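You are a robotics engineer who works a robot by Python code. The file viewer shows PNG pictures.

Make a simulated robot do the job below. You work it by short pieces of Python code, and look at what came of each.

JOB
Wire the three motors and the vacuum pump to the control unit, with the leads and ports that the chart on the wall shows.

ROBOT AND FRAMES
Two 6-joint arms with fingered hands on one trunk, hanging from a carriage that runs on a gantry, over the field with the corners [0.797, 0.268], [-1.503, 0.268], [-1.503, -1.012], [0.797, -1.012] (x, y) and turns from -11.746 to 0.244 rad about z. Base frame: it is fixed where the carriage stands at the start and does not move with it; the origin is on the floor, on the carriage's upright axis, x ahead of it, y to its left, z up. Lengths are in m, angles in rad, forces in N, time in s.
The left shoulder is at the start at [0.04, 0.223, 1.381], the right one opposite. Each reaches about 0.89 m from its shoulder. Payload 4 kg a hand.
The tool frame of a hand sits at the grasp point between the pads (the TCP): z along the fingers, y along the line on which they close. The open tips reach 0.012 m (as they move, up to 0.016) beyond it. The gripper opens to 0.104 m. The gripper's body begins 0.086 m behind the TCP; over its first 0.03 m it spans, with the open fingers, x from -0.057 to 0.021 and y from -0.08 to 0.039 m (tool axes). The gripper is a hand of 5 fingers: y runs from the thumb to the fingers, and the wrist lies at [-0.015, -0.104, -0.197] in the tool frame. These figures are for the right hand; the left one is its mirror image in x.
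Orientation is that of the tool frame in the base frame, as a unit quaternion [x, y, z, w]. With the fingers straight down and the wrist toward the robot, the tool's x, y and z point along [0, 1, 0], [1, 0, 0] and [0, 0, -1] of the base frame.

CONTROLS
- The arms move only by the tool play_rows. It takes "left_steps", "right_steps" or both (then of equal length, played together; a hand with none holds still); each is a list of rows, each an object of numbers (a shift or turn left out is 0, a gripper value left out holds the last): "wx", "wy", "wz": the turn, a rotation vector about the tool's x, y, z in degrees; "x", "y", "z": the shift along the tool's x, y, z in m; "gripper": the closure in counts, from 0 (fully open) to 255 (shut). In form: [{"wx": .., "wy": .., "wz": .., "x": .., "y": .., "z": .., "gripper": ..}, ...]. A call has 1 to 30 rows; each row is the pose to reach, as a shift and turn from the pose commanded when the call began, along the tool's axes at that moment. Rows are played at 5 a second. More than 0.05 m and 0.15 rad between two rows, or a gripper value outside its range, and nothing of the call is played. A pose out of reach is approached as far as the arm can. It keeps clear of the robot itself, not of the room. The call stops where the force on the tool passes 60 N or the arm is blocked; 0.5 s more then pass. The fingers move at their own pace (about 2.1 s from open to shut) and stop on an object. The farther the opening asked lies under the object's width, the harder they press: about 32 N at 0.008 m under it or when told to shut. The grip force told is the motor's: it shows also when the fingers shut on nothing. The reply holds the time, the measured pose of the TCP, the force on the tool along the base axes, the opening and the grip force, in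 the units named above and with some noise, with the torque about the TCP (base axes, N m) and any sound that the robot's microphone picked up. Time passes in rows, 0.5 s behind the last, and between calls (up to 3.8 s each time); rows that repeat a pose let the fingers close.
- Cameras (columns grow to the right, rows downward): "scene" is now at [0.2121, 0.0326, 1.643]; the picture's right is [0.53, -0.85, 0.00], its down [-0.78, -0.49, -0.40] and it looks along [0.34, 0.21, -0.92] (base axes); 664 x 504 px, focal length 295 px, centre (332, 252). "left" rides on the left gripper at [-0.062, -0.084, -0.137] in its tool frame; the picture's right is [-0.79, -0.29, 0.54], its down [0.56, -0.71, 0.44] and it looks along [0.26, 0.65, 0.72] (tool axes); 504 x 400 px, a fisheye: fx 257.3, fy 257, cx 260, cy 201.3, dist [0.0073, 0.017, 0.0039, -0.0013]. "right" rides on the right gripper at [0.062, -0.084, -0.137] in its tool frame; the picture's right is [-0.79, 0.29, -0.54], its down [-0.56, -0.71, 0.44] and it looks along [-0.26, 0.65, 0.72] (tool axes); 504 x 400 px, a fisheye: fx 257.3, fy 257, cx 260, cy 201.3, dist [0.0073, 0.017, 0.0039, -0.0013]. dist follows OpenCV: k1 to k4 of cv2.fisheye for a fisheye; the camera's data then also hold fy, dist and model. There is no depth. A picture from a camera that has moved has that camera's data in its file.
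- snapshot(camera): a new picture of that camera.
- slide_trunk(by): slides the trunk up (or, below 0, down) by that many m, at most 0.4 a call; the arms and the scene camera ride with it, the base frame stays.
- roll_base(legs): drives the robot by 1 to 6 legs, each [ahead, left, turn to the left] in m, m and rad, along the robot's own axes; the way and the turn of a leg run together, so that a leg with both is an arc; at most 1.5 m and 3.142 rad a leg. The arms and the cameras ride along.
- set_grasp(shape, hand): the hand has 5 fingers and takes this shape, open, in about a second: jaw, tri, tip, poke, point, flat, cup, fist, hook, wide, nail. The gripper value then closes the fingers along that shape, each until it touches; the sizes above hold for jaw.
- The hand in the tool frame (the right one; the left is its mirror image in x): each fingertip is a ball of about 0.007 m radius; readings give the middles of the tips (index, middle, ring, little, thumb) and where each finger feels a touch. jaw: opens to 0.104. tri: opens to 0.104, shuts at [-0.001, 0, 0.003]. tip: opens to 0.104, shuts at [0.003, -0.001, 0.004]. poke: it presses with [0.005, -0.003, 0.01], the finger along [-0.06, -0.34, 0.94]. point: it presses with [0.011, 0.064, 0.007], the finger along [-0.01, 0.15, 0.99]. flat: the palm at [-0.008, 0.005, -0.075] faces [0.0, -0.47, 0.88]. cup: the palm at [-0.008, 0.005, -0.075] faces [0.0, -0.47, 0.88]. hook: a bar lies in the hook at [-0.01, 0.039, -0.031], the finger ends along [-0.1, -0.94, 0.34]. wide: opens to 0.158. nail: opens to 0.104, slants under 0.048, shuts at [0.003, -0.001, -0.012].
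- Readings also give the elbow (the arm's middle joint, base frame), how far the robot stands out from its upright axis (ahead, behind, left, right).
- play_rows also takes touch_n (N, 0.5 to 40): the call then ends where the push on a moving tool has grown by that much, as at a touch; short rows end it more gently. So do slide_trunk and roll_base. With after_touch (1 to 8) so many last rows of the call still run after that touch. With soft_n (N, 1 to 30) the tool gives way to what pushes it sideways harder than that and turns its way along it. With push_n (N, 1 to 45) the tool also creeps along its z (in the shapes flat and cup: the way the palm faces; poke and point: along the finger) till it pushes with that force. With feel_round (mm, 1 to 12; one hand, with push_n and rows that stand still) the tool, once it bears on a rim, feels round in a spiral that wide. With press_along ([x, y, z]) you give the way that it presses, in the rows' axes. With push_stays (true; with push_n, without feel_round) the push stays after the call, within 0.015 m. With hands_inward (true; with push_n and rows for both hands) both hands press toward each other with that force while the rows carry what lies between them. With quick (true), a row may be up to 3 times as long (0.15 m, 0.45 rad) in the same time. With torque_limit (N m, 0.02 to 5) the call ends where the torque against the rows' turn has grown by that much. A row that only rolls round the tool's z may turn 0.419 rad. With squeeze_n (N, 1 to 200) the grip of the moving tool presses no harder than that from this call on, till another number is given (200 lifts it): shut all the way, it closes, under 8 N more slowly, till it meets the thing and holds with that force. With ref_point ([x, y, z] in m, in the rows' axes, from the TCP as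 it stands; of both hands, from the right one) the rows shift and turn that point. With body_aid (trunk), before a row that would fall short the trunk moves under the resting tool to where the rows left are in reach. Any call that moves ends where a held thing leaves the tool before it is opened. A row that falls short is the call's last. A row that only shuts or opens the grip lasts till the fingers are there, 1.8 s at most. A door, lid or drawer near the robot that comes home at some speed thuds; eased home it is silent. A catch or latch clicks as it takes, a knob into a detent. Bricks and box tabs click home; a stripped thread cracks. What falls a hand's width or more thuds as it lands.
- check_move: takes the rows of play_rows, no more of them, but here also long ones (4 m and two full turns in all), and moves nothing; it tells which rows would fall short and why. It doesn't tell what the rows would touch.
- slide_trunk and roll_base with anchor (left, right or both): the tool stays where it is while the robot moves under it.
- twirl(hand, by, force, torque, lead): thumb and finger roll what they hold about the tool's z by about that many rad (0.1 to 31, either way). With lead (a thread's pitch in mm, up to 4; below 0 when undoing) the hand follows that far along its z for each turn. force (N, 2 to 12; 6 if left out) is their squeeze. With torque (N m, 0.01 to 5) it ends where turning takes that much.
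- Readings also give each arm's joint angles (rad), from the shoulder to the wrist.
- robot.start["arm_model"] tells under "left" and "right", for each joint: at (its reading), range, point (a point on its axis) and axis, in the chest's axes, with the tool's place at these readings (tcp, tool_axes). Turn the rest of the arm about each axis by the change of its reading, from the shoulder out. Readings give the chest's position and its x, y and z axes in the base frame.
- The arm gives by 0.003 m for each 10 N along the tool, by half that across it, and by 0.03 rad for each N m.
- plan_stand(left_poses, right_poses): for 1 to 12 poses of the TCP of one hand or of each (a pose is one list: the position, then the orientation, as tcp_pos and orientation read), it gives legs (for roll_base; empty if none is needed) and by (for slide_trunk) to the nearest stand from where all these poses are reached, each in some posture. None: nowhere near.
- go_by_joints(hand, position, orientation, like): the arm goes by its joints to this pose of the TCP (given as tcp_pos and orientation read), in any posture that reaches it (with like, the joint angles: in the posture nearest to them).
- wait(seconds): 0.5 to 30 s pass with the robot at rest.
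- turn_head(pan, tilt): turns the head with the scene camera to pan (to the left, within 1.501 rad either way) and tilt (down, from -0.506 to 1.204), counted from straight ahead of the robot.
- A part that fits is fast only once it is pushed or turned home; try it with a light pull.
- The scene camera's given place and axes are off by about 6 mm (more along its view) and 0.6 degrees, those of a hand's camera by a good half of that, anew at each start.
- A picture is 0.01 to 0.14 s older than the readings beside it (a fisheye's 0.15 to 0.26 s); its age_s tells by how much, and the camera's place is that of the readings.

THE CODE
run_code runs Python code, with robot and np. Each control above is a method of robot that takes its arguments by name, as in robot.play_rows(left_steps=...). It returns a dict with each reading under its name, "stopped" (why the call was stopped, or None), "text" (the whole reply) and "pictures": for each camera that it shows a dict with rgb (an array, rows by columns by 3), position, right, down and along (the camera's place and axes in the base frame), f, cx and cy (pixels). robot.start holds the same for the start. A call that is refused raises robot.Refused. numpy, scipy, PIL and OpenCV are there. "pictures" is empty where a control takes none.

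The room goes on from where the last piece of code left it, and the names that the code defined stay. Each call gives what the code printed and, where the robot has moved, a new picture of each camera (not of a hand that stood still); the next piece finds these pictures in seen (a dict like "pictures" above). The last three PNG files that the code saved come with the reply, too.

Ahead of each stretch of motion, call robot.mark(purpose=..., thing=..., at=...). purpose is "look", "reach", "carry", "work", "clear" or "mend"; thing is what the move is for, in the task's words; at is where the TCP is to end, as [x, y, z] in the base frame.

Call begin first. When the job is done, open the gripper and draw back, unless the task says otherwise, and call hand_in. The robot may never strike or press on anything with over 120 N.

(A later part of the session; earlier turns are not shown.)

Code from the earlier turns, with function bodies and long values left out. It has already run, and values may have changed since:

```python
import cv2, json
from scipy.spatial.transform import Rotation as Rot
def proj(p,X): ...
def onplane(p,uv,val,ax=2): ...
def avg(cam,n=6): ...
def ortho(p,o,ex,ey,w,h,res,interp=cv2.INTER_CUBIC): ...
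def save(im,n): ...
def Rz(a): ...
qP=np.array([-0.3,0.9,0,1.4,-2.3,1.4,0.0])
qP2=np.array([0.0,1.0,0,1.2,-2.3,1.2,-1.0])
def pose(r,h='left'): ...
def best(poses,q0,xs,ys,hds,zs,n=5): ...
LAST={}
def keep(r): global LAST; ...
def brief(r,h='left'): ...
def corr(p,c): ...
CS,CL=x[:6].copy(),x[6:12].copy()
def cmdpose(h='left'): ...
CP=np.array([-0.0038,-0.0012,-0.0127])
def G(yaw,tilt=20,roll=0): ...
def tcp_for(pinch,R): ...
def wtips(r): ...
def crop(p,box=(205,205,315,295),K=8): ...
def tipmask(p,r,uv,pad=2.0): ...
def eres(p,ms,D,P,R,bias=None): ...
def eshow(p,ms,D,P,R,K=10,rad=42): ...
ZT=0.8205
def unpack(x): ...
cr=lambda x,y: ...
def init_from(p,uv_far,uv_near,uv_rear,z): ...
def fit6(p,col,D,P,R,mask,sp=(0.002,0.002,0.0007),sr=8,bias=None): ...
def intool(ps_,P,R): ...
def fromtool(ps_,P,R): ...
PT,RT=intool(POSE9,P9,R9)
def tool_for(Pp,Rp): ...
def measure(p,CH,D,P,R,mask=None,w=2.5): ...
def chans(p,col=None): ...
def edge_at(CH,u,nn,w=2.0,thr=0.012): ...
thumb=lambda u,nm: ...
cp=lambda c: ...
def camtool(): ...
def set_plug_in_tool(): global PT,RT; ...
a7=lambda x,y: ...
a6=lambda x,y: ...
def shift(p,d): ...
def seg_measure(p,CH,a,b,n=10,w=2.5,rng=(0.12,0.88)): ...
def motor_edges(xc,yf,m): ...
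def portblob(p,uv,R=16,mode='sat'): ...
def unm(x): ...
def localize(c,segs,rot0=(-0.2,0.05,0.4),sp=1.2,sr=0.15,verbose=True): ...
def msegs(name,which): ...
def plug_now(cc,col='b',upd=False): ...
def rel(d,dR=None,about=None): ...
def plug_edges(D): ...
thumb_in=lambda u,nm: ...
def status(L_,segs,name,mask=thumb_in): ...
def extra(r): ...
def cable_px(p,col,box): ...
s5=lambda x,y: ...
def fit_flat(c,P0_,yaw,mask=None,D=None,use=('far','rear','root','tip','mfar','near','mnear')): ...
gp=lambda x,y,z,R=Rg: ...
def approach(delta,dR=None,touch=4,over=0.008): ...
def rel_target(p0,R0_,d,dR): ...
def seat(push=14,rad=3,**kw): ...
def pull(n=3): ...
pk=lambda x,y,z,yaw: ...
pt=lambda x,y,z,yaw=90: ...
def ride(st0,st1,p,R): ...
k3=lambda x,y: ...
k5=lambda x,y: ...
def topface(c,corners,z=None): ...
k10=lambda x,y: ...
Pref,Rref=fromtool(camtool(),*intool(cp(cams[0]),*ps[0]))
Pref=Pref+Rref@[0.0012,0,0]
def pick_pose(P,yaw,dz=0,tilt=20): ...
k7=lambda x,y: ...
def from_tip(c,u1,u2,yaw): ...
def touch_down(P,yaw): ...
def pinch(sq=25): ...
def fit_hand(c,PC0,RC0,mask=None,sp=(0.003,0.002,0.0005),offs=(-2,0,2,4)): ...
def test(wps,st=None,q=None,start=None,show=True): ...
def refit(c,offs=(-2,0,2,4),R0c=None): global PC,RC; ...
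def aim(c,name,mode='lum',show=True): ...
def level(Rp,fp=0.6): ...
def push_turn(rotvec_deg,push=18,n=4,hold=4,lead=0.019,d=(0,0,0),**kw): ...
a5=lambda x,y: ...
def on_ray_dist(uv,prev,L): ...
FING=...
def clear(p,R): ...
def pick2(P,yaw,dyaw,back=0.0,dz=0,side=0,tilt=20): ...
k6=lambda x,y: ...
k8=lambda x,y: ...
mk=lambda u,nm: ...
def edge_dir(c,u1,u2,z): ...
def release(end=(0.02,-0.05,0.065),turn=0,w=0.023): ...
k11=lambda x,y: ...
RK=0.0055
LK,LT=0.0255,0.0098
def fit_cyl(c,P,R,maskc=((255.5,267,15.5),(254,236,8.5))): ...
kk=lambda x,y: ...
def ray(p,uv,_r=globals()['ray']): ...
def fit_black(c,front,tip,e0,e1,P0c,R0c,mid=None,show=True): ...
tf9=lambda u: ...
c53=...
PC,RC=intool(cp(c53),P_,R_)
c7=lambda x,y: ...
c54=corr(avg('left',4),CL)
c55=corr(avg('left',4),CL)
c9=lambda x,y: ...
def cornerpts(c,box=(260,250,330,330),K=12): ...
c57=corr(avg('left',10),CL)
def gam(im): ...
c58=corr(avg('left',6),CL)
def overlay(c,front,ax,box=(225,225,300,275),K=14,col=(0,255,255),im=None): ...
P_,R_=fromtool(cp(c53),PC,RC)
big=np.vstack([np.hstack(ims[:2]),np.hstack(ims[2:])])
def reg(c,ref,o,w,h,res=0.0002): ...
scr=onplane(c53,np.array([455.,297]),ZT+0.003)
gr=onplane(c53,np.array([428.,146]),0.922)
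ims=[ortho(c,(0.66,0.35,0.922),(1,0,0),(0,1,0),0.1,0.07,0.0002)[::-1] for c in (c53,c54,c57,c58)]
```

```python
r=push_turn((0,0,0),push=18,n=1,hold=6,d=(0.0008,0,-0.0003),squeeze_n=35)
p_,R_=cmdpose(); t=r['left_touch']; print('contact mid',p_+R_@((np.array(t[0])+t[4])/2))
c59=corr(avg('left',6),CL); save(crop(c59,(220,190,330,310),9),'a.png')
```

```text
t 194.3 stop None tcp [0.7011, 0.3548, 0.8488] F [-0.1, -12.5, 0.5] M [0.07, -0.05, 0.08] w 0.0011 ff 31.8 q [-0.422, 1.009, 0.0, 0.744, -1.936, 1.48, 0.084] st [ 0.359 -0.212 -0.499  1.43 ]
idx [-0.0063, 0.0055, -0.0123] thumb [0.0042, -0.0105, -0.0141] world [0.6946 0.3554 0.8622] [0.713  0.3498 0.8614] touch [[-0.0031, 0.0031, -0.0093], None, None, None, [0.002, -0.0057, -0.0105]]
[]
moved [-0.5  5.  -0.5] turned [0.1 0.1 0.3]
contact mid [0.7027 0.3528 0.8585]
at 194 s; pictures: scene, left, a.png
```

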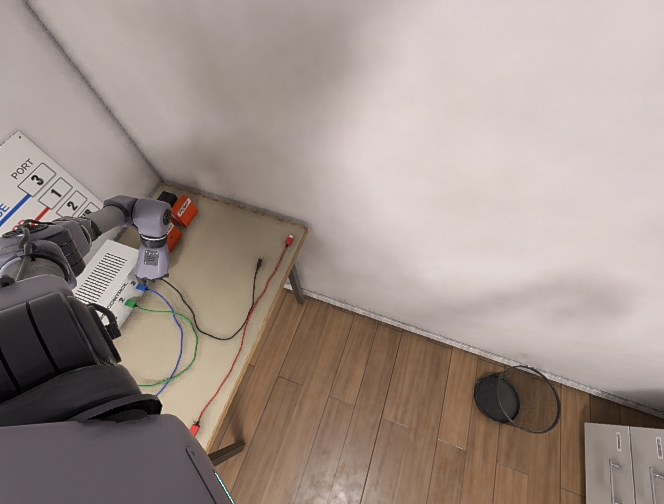

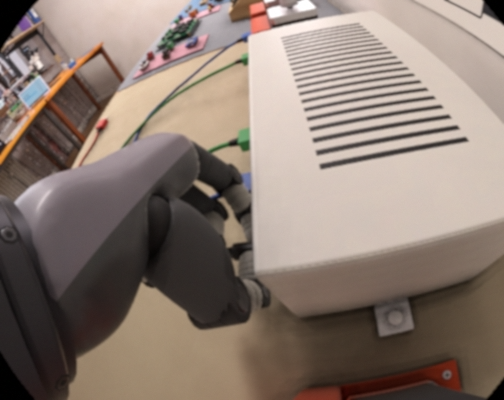

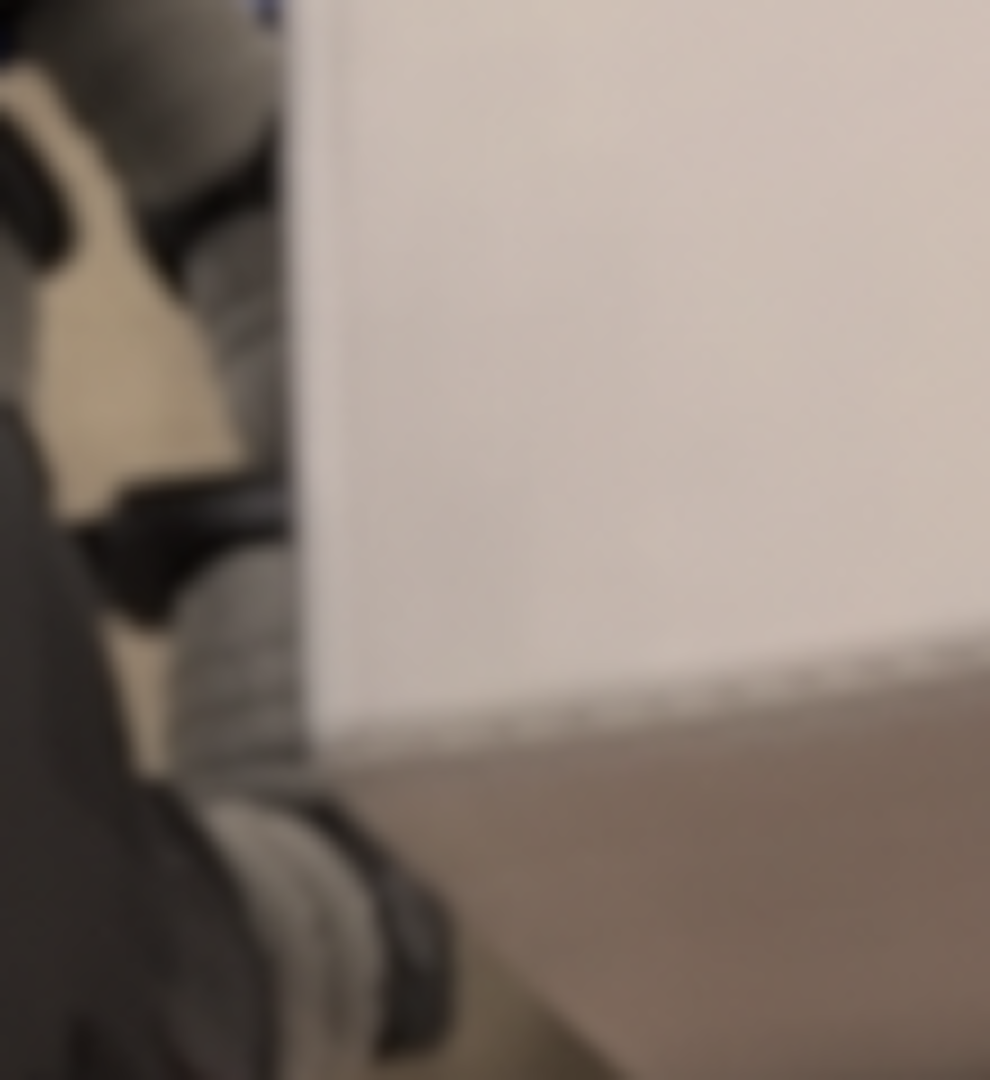

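```python
c13=lambda x,y:np.array([(x+.5)/13-.5+225,(y+.5)/13-.5+230])
for nm,c in (('c58',c58),('c59',c59)):
    print(nm,'screw',reg(c,c53,scr-[0.018,0.018,0],0.036,0.036),'grille',reg(c,c53,gr-[0.025,0.015,0],0.04,0.04),'corner',reg(c,c53,np.array([0.715,0.362,0.922]),0.035,0.035))
off=onplane(c59,c9(315,750),0.922)-np.array([0.7398,0.3675,0.922]); hole=np.array([0.7022,0.3675,0.8587])+off; print(off)
ims=[overlay(c59,hole-[0,g_,0],np.array([0,1.,0]),box=(220,230,270,270),K=14) for g_ in (0.007,0.004,0.002,0.0)]
save(np.vstack([np.hstack(ims[:2]),np.hstack(ims[2:])]),'a.png')
for z in (0.865,0.87,0.875): print('knuckle edge',onplane(c59,c9(455,960),z).round(4),onplane(c59,c9(450,1020),z).round(4))
p_,R_=cmdpose(); print([(p_+R_@np.array(v[:3])).round(4).tolist()+[v[3]] for v in FING['idx']]); print(clear(p_,R_))
print(LAST['text'][:600])
```

```text
c58 screw (array([3.6, 0. ]), 0.96) grille (array([2. , 0.4]), 0.99) corner (array([3. , 0.4]), 0.87)
c59 screw (array([2.4, 2.6]), 0.95) grille (array([0.2, 2.8]), 0.98) corner (array([1.4, 2.8]), 0.84)
[0.0012 0.0032 0.    ]
knuckle edge [0.7352 0.3621 0.865 ] [0.7389 0.3616 0.865 ]
knuckle edge [0.7365 0.3633 0.87  ] [0.7401 0.3628 0.87  ]
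knuckle edge [0.7377 0.3645 0.875 ] [0.7412 0.364  0.875 ]
[[0.6803, 0.3529, 0.8618, 0.008], [0.6626, 0.3485, 0.8655, 0.0095], [0.6502, 0.3381, 0.886, 0.011], [0.6733, 0.3314, 0.932, 0.014]]
[(np.float64(-1.8), ('thumb', 'unit')), (np.float64(8.1), ('idx', 'unit')), (np.float64(24.5), ('mid', 'unit'))]
clock: 194.3
left_tcp_pos: [0.7011, 0.3548, 0.8488]
left_orientation: [0.793, -0.59, -0.108, -0.105]
left_ft_force: [-0.1, -12.5, 0.5]
left_mean force: [1.09, -15.05, -1.23]
left_moment: [0.07, -0.05, 0.08]
left_width: 0.0011
left_finger_force: 31.8
left_shape: nail
left_fingertips: [[-0.0063, 0.0055, -0.0123], [0.0101, -0.0023, -0.0585], [0.0271, -0.0044, -0.066], [0.0431, -0.0064, -0.07], [0.0042, -0.0105, -0.0141]]
left_touch: [[-0.0031, 0.0031, -0.0093], -, -, -, [0.002, -0.0057, -0.0105]]
left_joint angles: [-0.422, 1.009, 0.0, 0.744, -1.936, 1.48, 0.084]
left_elbow: [0.5993, 0.2453, 1.25
at 194 s; pictures: a.png
```

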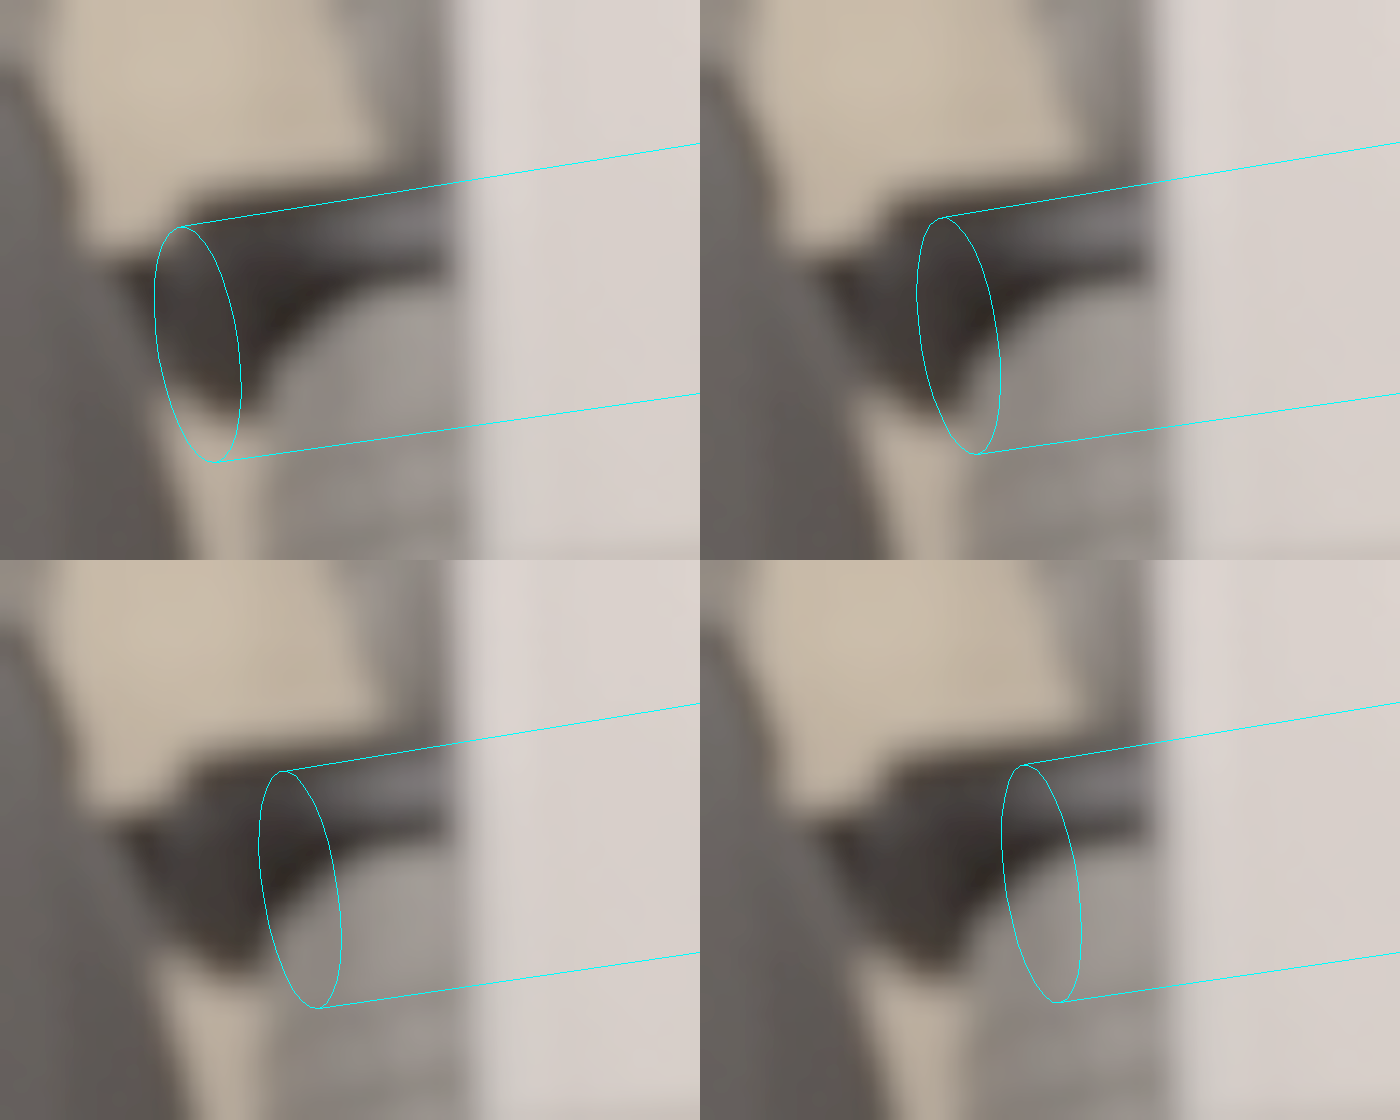

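```python
def push_path(pts,push,hold=2,rot=(0,0,0),**kw):
    p0,R0_=cmdpose(); rows=[]; piv=p0+R0_@CP
    for i,(dx,dz) in enumerate(pts):
        dR=Rot.from_rotvec(np.radians(rot)*min(1,(i+1)/4)).as_matrix(); p1=piv+np.array([dx,0,dz])/1000-dR@(piv-p0); dd=R0_.T@(p1-p0); w=np.degrees(Rot.from_matrix(R0_.T@dR@R0_).as_rotvec())
        rows.append(dict(x=float(dd[0]),y=float(dd[1]),z=float(dd[2]),wx=float(w[0]),wy=float(w[1]),wz=float(w[2])))
    rows+=[dict(rows[-1]) for _ in range(hold)]
    r=keep(robot.play_rows(left_steps=rows,push_n=push,press_along=(R0_.T@[0,1.,0]).tolist(),**kw)); brief(r); wtips(r); extra(r); print('mean F',r.get('left_mean force'))
    print('moved',((pose(r)[0]-p0)*1000).round(1),'turned',(Rot.from_matrix(pose(r)[1]@R0_.T).as_rotvec()*57.3).round(1)); return r
def look_air(c):
    gx,_=reg(c,c53,gr-[0.025,0.015,0],0.04,0.04); cx,_=reg(c,c53,np.array([0.715,0.362,0.922]),0.035,0.035)
    hole=np.array([0.7022+cx[0]/1000,0.3675+0.0005+(cx[1]+gx[1])/2000,0.8587]); print(gx,cx,hole)
    ims=[overlay(c,hole-[0,g_,0],np.array([0,1.,0]),box=(220,230,270,270),K=14) for g_ in (0.007,0.004,0.002,0.0)]
    save(np.vstack([np.hstack(ims[:2]),np.hstack(ims[2:])]),'b.png')
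pts=[(0.6,0.2),(1.2,0.4),(1.8,0.7),(2.3,1.0),(2.8,0.7),(3.0,0.1),(2.8,-0.5),(2.2,-0.7),(1.8,-0.3),(1.8,0.2),(2.1,0.3)]
r=push_path(pts,14,hold=2)
c60=corr(avg('left',6),CL); save(crop(c60,(220,190,330,310),9),'a.png'); look_air(c60)
```

```text
t 197.2 stop None tcp [0.7015, 0.3543, 0.8488] F [-2.9, -14.1, -0.6] M [0.14, -0.02, 0.03] w 0.0015 ff 32.1 q [-0.414, 1.007, 0.0, 0.731, -1.939, 1.484, 0.077] st [ 0.359 -0.212 -0.5    1.43 ]
idx [-0.0063, 0.0055, -0.0123] thumb [0.0043, -0.0101, -0.0142] world [0.6951 0.3549 0.8622] [0.7131 0.3491 0.8615] touch [[-0.004, 0.0028, -0.0084], None, None, None, [0.002, -0.0061, -0.0096]]
[]
mean F [-3.18, -14.16, -0.36]
moved [ 0.4 -0.5  0. ] turned [-0.2  0.1  0.1]
[0.6 0.2] [1.8 0.2] [0.704  0.3682 0.8587]
at 197 s; pictures: scene, a.png, b.png
```

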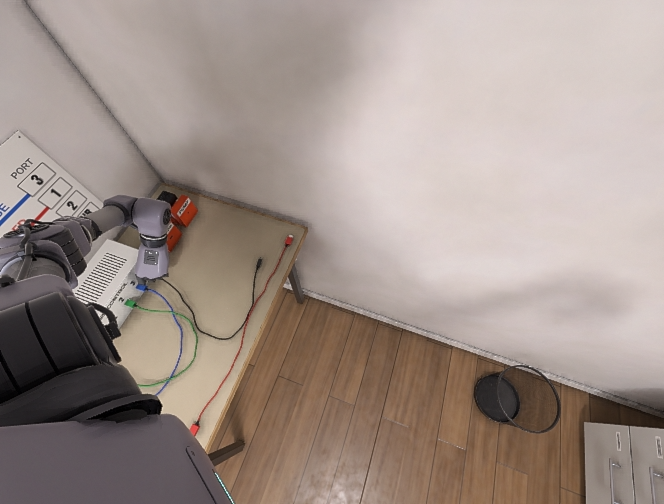

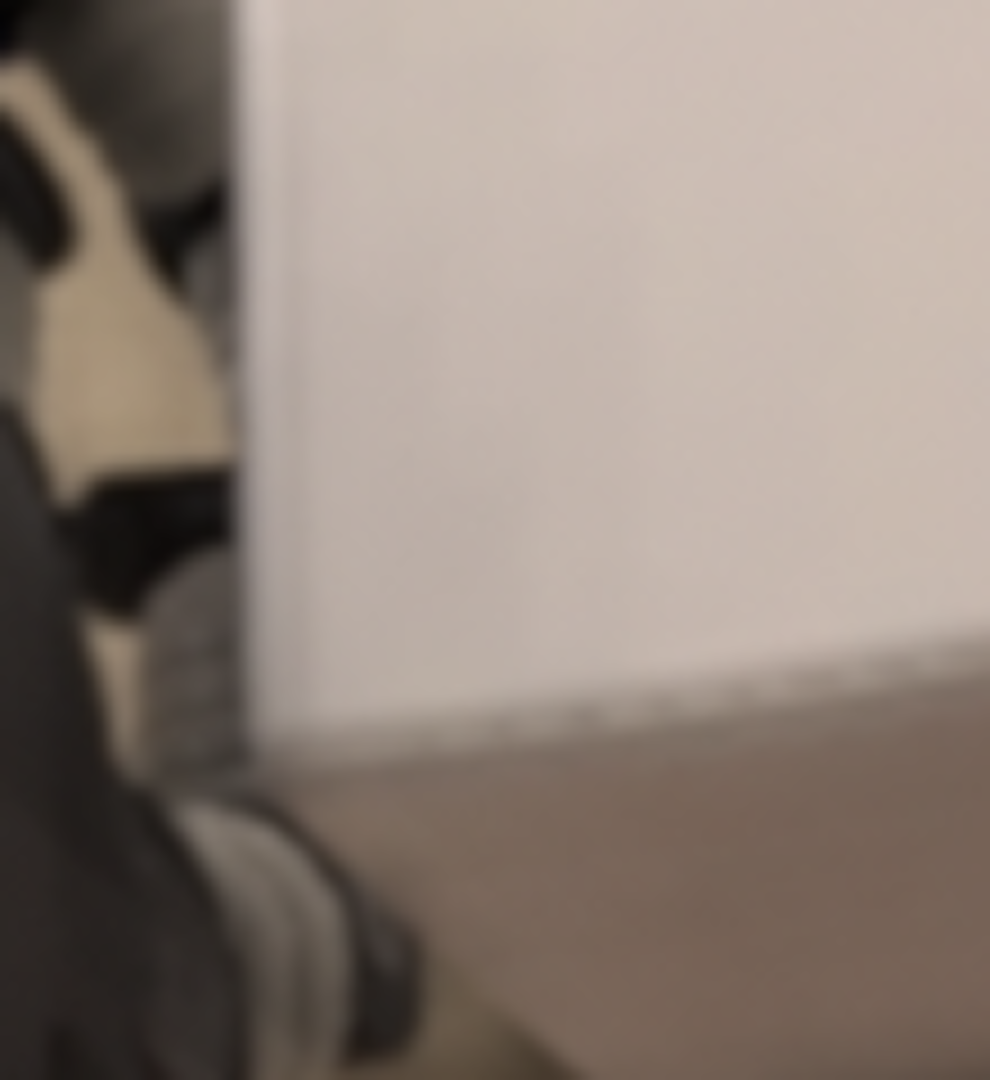

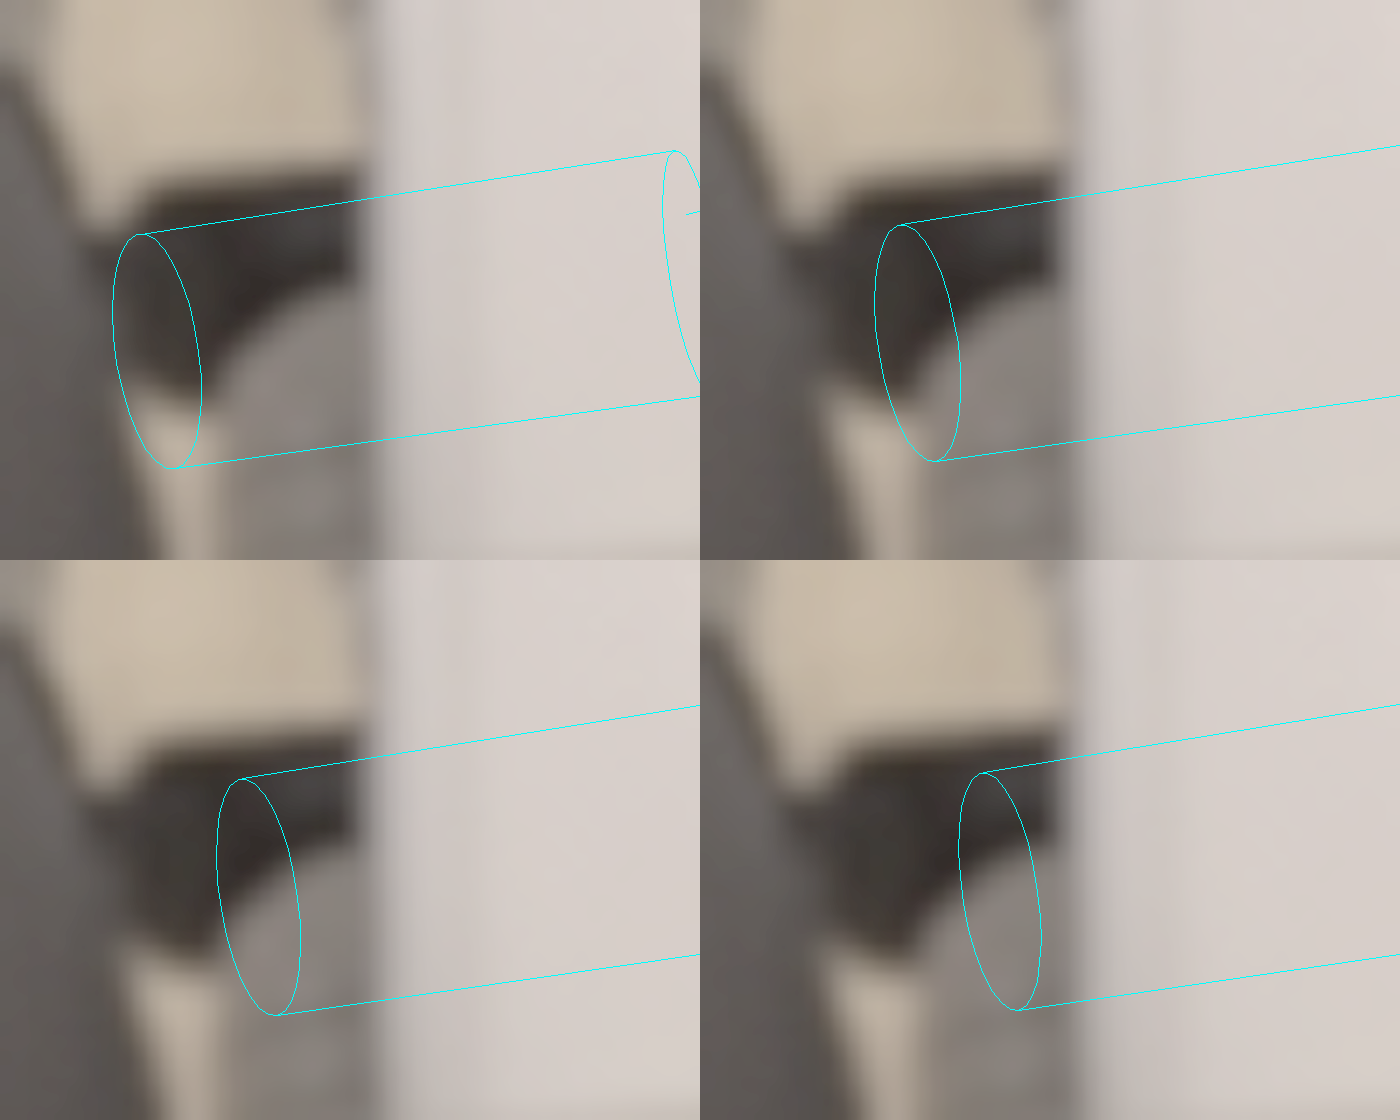

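```python
def swing(rots,push,piv=None,hold=2,**kw):
    p0,R0_=cmdpose(); rows=[]
    for rv in rots:
        dR=Rot.from_rotvec(np.radians(rv)).as_matrix(); p1=piv-dR@(piv-p0); dd=R0_.T@(p1-p0); w=np.degrees(Rot.from_matrix(R0_.T@dR@R0_).as_rotvec())
        rows.append(dict(x=float(dd[0]),y=float(dd[1]),z=float(dd[2]),wx=float(w[0]),wy=float(w[1]),wz=float(w[2])))
    rows+=[dict(rows[-1]) for _ in range(hold)]
    r=keep(robot.play_rows(left_steps=rows,push_n=push,press_along=(R0_.T@[0,1.,0]).tolist(),**kw)); brief(r); wtips(r); extra(r); print('mean F',r.get('left_mean force'))
    print('moved',((pose(r)[0]-p0)*1000).round(1),'turned',(Rot.from_matrix(pose(r)[1]@R0_.T).as_rotvec()*57.3).round(1)); return r
robot.mark(purpose="mend",thing="black lead into the AIR port",at=(cmdpose()[0]+[0.0015,0.005,0.001]).tolist())
r=swing([(-0.6*i,0,1.0*i) for i in range(1,6)],12,piv=np.array([0.704,0.371,0.8587]),hold=3)
c61=corr(avg('left',6),CL); save(crop(c61,(220,190,330,310),9),'a.png'); look_air(c61)
```

```text
t 199.0 stop None tcp [0.7042, 0.3566, 0.8502] F [-0.3, -11.0, -1.2] M [0.16, -0.03, -0.11] w 0.0015 ff 32.3 q [-0.353, 1.0, 0.0, 0.616, -1.894, 1.513, 0.016] st [ 0.359 -0.212 -0.5    1.43 ]
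idx [-0.0063, 0.0055, -0.0123] thumb [0.0015, -0.0108, -0.0141] world [0.6977 0.3573 0.8636] [0.7158 0.3558 0.8637] touch [[-0.0037, 0.0029, -0.0091], None, None, None, [-0.0019, -0.0061, -0.0103]]
['heard: snap']
mean F [-0.42, -10.2, -1.02]
moved [2.7 2.3 1.4] turned [-2.7  0.1  4.7]
[1.2 0. ] [2.4 5. ] [0.7046 0.3705 0.8587]
at 199 s; pictures: scene, left, a.png, b.png
```

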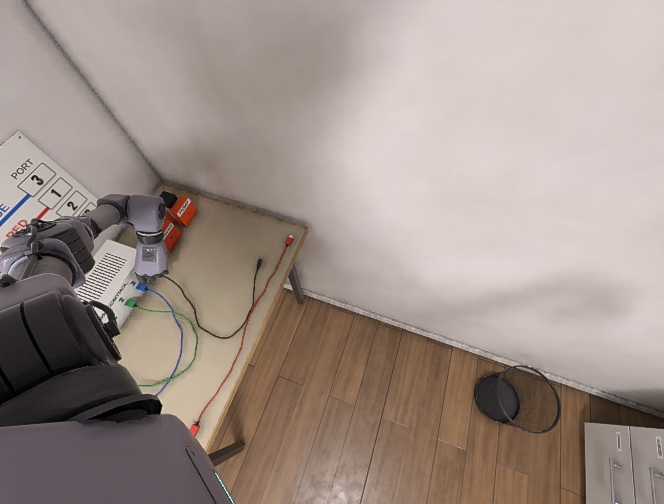

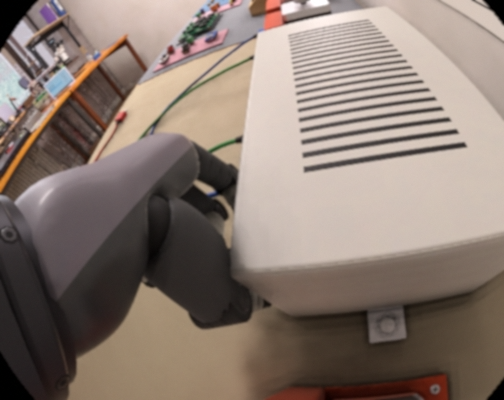

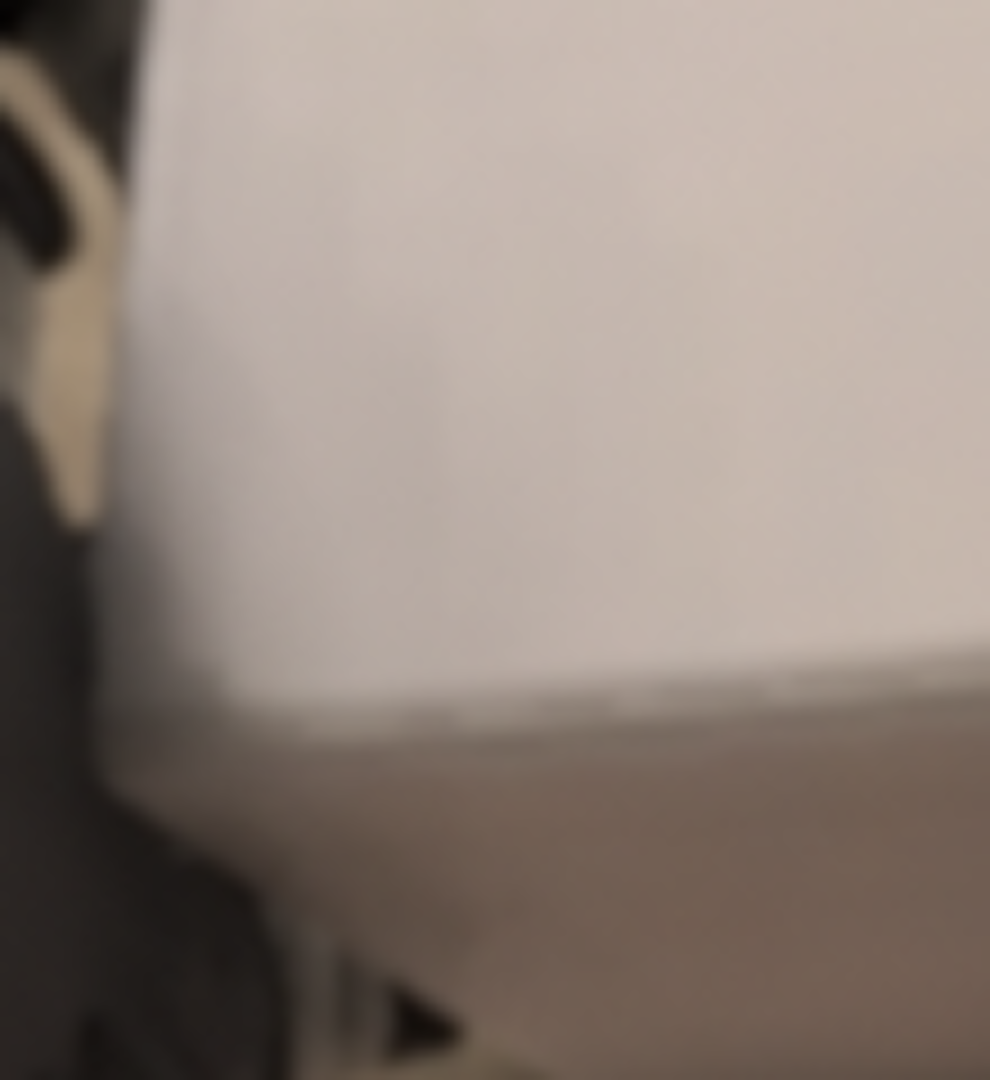

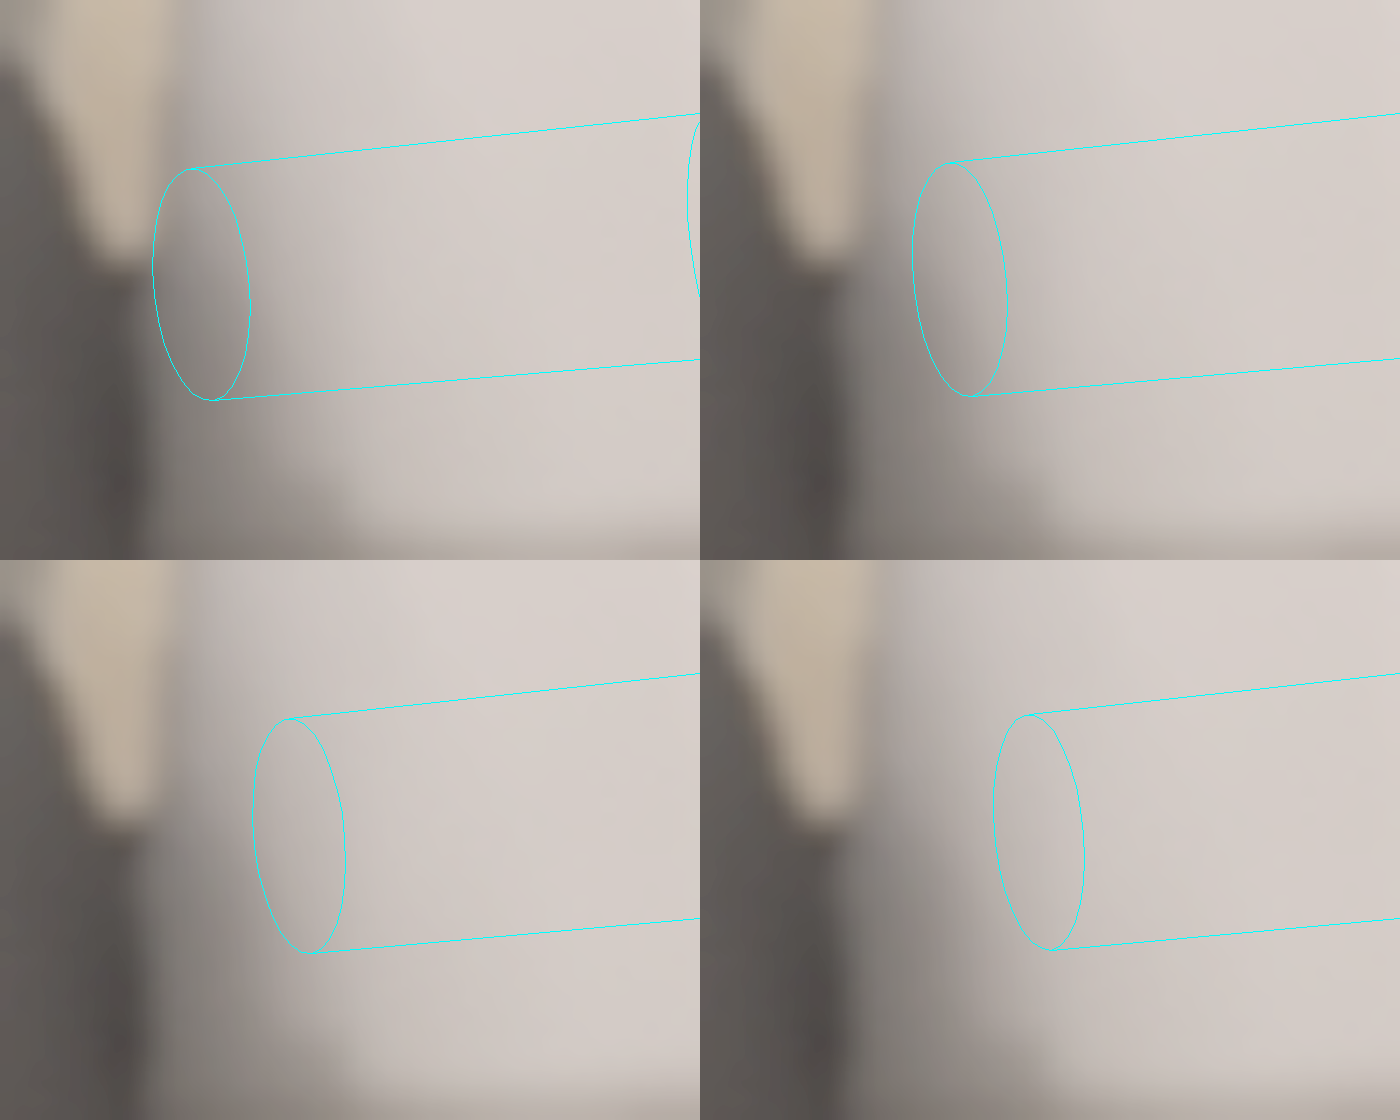

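```python
robot.mark(purpose="work",thing="black lead in the AIR port (light pull)",at=cmdpose()[0].tolist())
r=pull(3); print(r.get('left_mean force')); wtips(r)
c62=corr(avg('left',4),CL); save(crop(c62,(200,190,330,320),8),'a.png')
s62=corr(avg('scene',8),CS); save(crop(s62,(230,220,310,300),12),'s.png')
```

```text
t 200.0 stop None tcp [0.7038, 0.3543, 0.8506] F [2.4, 5.9, -5.4] M [-0.11, 0.02, -0.04] w 0.0013 ff 32.3 q [-0.367, 1.0, 0.0, 0.644, -1.887, 1.515, 0.037] st [ 0.359 -0.21  -0.5    1.429]
[]
moved [-0.4 -2.3  0.4]
[1.34, -0.84, -4.08]
idx [-0.0063, 0.0055, -0.0123] thumb [0.0001, -0.0125, -0.0137] world [0.6974 0.355  0.864 ] [0.7165 0.3554 0.8641] touch [[-0.0052, 0.0018, -0.0088], None, None, None, [-0.0018, -0.0083, -0.0088]]
at 200 s; pictures: scene, a.png, s.png
```

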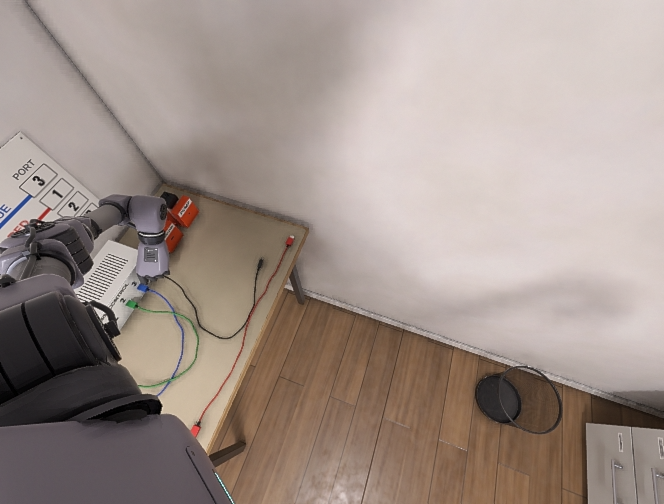

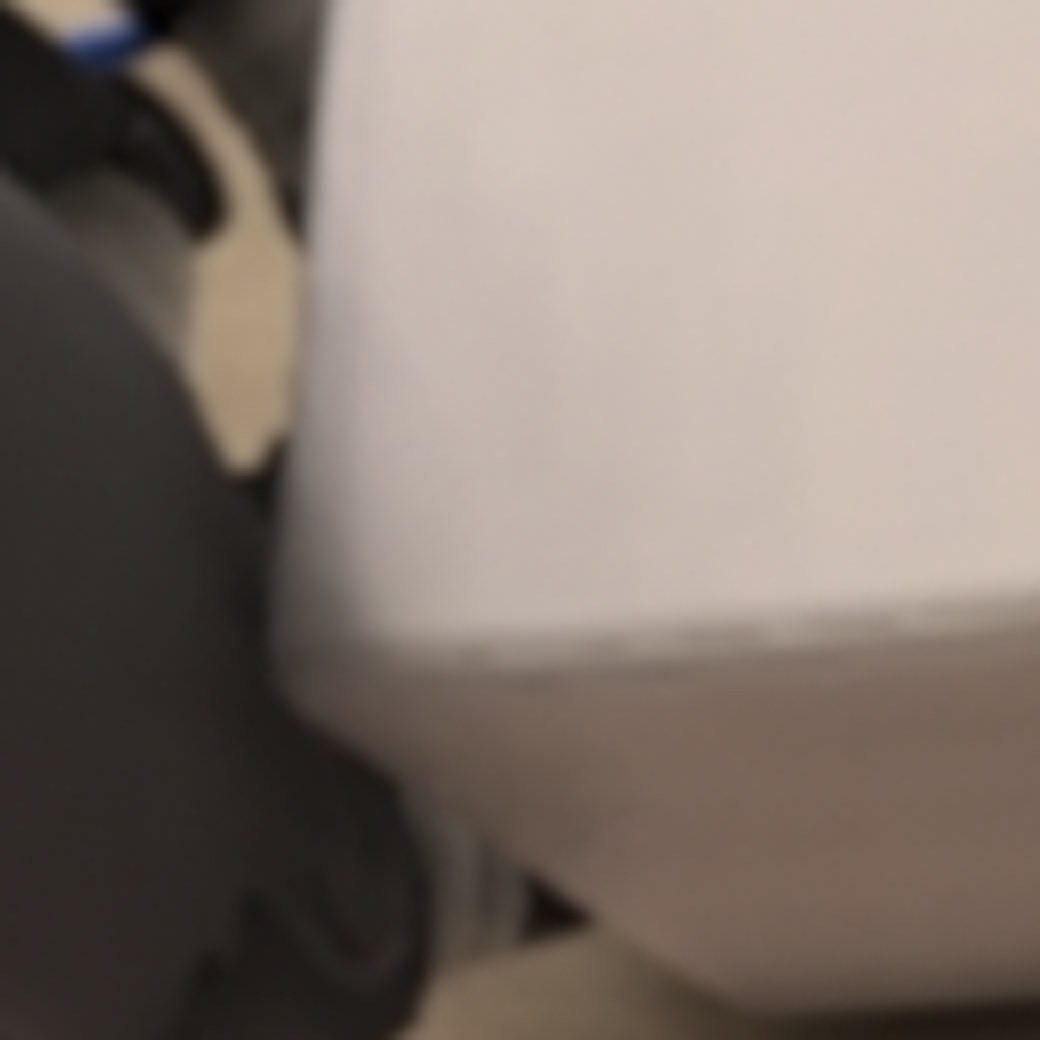

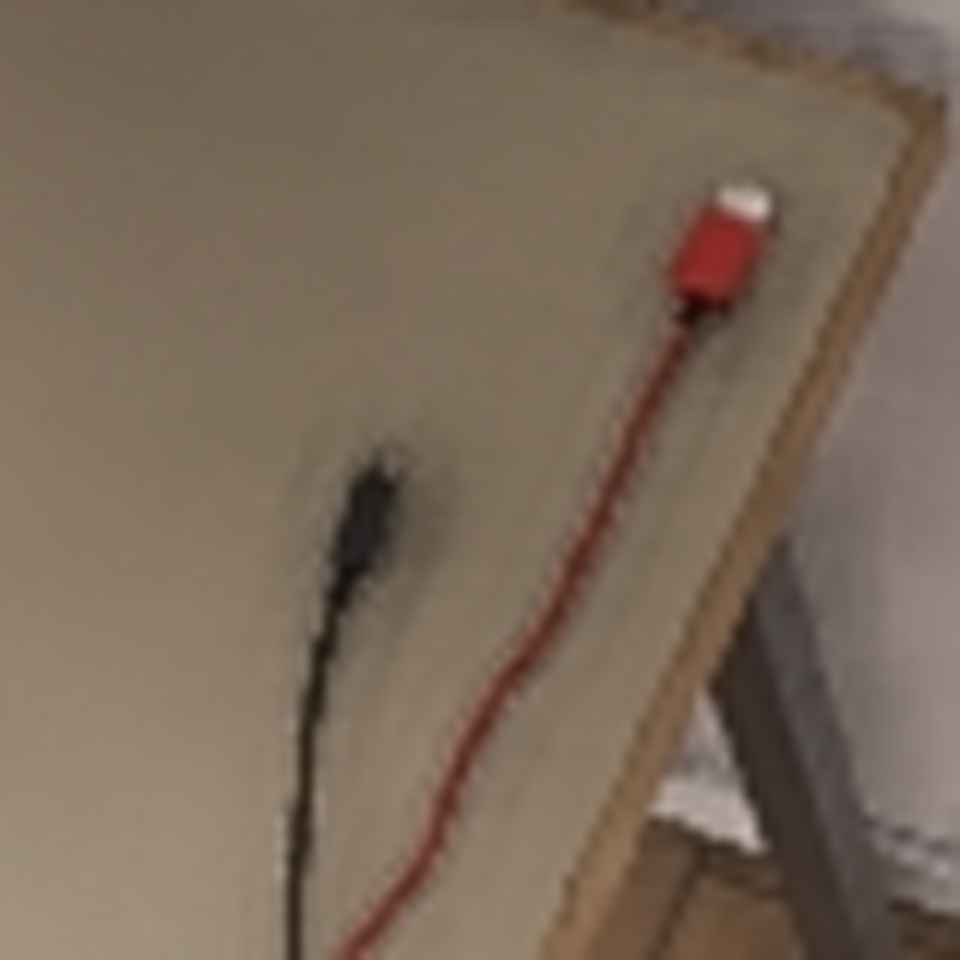

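```python
k12=lambda x,y:np.array([(x+.5)/12-.5+230,(y+.5)/12-.5+220])
Bf=onplane(s62,k12(379,472),ZT+RK); Br=onplane(s62,k12(349,568),ZT+RK); yawB=np.degrees(np.arctan2(*(Bf-Br)[[1,0]])); print(Bf,Br,yawB,np.linalg.norm(Bf-Br))
Rf=onplane(s62,k12(735,218),ZT+0.008); Rr=onplane(s62,k12(700,298),ZT+0.008); print('red',Rf,Rr,np.degrees(np.arctan2(*(Rf-Rr)[[1,0]])))
print(Pref,Rref,CP, (Pref-CP)@Rref)
# pose of the black plug in the tool as it settles in the pinch
PTk=np.array([-0.0032,-0.0024,-0.0108])+0.0155*np.array([-0.905,-0.30,0.30]); axk=np.array([-0.905,-0.30,0.30]); axk/=np.linalg.norm(axk)
RTk=RT.copy(); print(RT[:,0],PTk)
def ptk(x,y,z,yaw=90,roll=0):
    Rp=Rz(np.radians(yaw))@Rot.from_euler('x',roll,degrees=True).as_matrix(); R=Rp@RTk.T; return np.array([x,y,z])-R@PTk,R
for roll in (0,-15,-20,-25,-30,20):
    p,R=ptk(0.930,0.3687,0.8587,92,roll); print(roll,(p+R@[0.015,-0.104,-0.197]).round(3),(p+R@[-0.062,-0.084,-0.137]).round(3),clear(p,R))
```

```text
[0.867  0.0814 0.826 ] [0.839  0.0767 0.826 ] 9.535030707129227 0.02848586892345788
red [0.9696 0.0212 0.8285] [0.9433 0.0204 0.8285] 1.771947553541506
[-0.0162 -0.0009 -0.0066] [[-0.931  -0.1402 -0.3368]
 [-0.1304  0.9902 -0.0515]
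 [ 0.3407 -0.0041 -0.9401]] [-0.0038 -0.0012 -0.0127] [ 0.0136  0.002  -0.0016]
[-0.9152 -0.2984  0.2711] [-0.0172 -0.007  -0.0062]
0 [1.044 0.32  1.036] [0.996 0.399 0.999] [(np.float64(-55.0), ('wrist', 'wall')), (np.float64(-3.6), ('cam', 'wall')), (np.float64(-2.1), ('thumb', 'pump'))]
-15 [0.994 0.319 1.059] [0.957 0.398 1.012] [(np.float64(-19.0), ('wrist', 'wall')), (np.float64(-2.3), ('thumb', 'pump')), (np.float64(11.2), ('idx', 'pump'))]
-20 [0.976 0.318 1.064] [0.944 0.398 1.014] [(np.float64(-2.2), ('thumb', 'pump')), (np.float64(-1.3), ('wrist', 'wall')), (np.float64(11.2), ('idx', 'pump'))]
-25 [0.958 0.317 1.067] [0.93  0.397 1.014] [(np.float64(-2.1), ('thumb', 'pump')), (np.float64(11.1), ('idx', 'pump')), (np.float64(16.8), ('wrist', 'wall'))]
-30 [0.94  0.317 1.069] [0.917 0.397 1.014] [(np.float64(-2.1), ('thumb', 'pump')), (np.float64(11.1), ('idx', 'pump')), (np.float64(24.0), ('thumb', 'pm'))]
20 [1.098 0.322 0.987] [1.04  0.401 0.968] [(np.float64(-55.0), ('wrist', 'wall')), (np.float64(-25.0), ('cam', 'wall')), (np.float64(-1.5), ('thumb', 'pump'))]
at 200 s; pictures: none, as the robot has not moved
```

```python
def pickk(P,yaw,dz=0,back=0.0160,dyaw=8):
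    R=G(yaw+dyaw); ax=Rz(np.radians(yaw))[:,0]; pin=np.array([P[0],P[1],0.828+dz])-ax*back; return tcp_for(pin,R),R
q0=np.array(LAST['left_joint angles'])
pks=[pickk(Bf,yawB,dz) for dz in (0.06,0.02,0)]
print(pks[-1][0],(pks[-1][0]+pks[-1][1]@[0.015,-0.104,-0.197]))
print('pick'); o1=best(pks,qP,np.arange(0.15,0.5,0.05),np.arange(-0.7,-0.3,0.05),[-0.7,-0.5,-0.3],[1.36,1.43],n=10)
pps=[ptk(0.930,y,0.8587,yw,-28) for y,yw in ((0.31,90),(0.3687,90),(0.3687,95))]
print('pump'); o2=best(pps,q0,np.arange(0.3,0.66,0.05),np.arange(-0.45,0.0,0.05),[-0.9,-0.7,-0.5],[1.36,1.43,1.5],n=14)
print(qP,qP2)
```

```text
[0.8517 0.0795 0.8147] [ 0.8204 -0.0406  1.0003]
pick
0.37 [ 0.25 -0.4  -0.7   1.36] [[-0.78, 1.42, 1.22, -2.12, 1.1, -0.33], [-0.45, 1.13, 1.06, -2.45, 1.19, -0.5]]
0.35 [ 0.45 -0.65 -0.3   1.36] [[-0.8, 1.41, 1.05, -2.16, 0.76, -0.73], [-0.42, 1.13, 0.85, -2.45, 0.81, -0.94]]
0.33 [ 0.25 -0.35 -0.7   1.36] [[-0.62, 1.34, 1.33, -2.26, 1.29, -0.29], [-0.38, 1.08, 1.18, -2.53, 1.32, -0.44]]
0.32 [ 0.3  -0.55 -0.5   1.36] [[-0.49, 1.29, 0.97, -2.29, 1.03, -0.76], [-0.21, 1.08, 0.75, -2.54, 0.99, -0.89]]
0.31 [ 0.3  -0.45 -0.7   1.43] [[-0.69, 1.18, 1.07, -2.33, 1.01, -0.43], [-0.41, 0.97, 0.82, -2.56, 0.97, -0.59]]
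0.3 [ 0.35 -0.45 -0.5   1.36] [[-0.81, 1.46, 1.44, -2.26, 1.12, -0.24], [-0.5, 1.13, 1.29, -2.56, 1.22, -0.46]]
0.3 [ 0.35 -0.6  -0.5   1.36] [[-0.85, 1.39, 0.94, -2.03, 0.78, -0.72], [-0.43, 1.13, 0.72, -2.36, 0.83, -0.91]]
0.27 [ 0.3  -0.5  -0.5   1.36] [[-0.51, 1.3, 1.15, -2.34, 1.14, -0.61], [-0.27, 1.07, 0.97, -2.59, 1.12, -0.74]]
0.27 [ 0.2  -0.4  -0.7   1.36] [[-0.39, 1.24, 1.03, -2.35, 1.25, -0.59], [-0.16, 1.05, 0.83, -2.59, 1.2, -0.7]]
0.27 [ 0.4  -0.55 -0.5   1.43] [[-0.73, 1.19, 1.09, -2.39, 0.89, -0.51], [-0.44, 0.98, 0.84, -2.6, 0.85, -0.7]]
pump
0.68 [ 0.45 -0.05 -0.5   1.43] [[-0.27, 0.88, 1.32, -2.18, 1.33, 0.7], [-0.33, 0.96, 1.19, -2.03, 1.23, 0.64]]
0.67 [ 0.45 -0.1  -0.5   1.43] [[-0.33, 0.96, 1.23, -2.06, 1.24, 0.6], [-0.37, 1.01, 1.07, -1.92, 1.16, 0.5]]
0.65 [ 0.4  -0.1  -0.5   1.36] [[-0.26, 1.08, 1.26, -1.96, 1.36, 0.62], [-0.31, 1.14, 1.11, -1.83, 1.28, 0.53]]
0.6 [ 0.5  -0.05 -0.5   1.43] [[-0.45, 0.93, 1.47, -2.14, 1.24, 0.81], [-0.53, 1.02, 1.35, -1.96, 1.11, 0.75]]
0.6 [ 0.4  -0.05 -0.5   1.43] [[-0.08, 0.83, 1.14, -2.25, 1.39, 0.58], [-0.1, 0.9, 1.0, -2.13, 1.31, 0.52]]
0.59 [ 0.45 -0.05 -0.5   1.36] [[-0.39, 1.1, 1.52, -1.98, 1.33, 0.85], [-0.53, 1.22, 1.4, -1.78, 1.16, 0.79]]
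0.59 [ 0.55 -0.1  -0.5   1.5 ] [[-0.52, 0.82, 1.27, -2.15, 1.04, 0.62], [-0.55, 0.88, 1.11, -1.97, 0.96, 0.51]]
0.58 [ 0.55 -0.05 -0.5   1.5 ] [[-0.46, 0.75, 1.36, -2.28, 1.14, 0.73], [-0.51, 0.83, 1.23, -2.11, 1.03, 0.66]]
0.58 [ 0.5  -0.05 -0.5   1.5 ] [[-0.31, 0.74, 1.23, -2.28, 1.19, 0.64], [-0.35, 0.81, 1.09, -2.13, 1.11, 0.57]]
0.58 [ 0.4  -0.05 -0.7   1.43] [[-0.49, 1.04, 1.18, -1.86, 1.1, 0.68], [-0.55, 1.08, 1.04, -1.69, 1.03, 0.57]]
0.56 [ 0.5 -0.1 -0.5  1.5] [[-0.36, 0.8, 1.13, -2.17, 1.12, 0.53], [-0.36, 0.86, 0.96, -2.02, 1.05, 0.42]]
0.56 [ 0.4  -0.15 -0.5   1.36] [[-0.33, 1.15, 1.15, -1.85, 1.28, 0.49], [-0.33, 1.17, 0.96, -1.76, 1.25, 0.37]]
0.56 [ 0.55 -0.15 -0.5   1.5 ] [[-0.56, 0.87, 1.15, -2.02, 0.97, 0.48], [-0.55, 0.9, 0.96, -1.84, 0.92, 0.32]]
0.55 [ 0.4  -0.05 -0.5   1.36] [[-0.17, 0.99, 1.35, -2.09, 1.46, 0.71], [-0.25, 1.09, 1.22, -1.94, 1.35, 0.66]]
[-0.3  0.9  0.   1.4 -2.3  1.4  0. ] [ 0.   1.   0.   1.2 -2.3  1.2 -1. ]
at 200 s; pictures: none, as the robot has not moved
```

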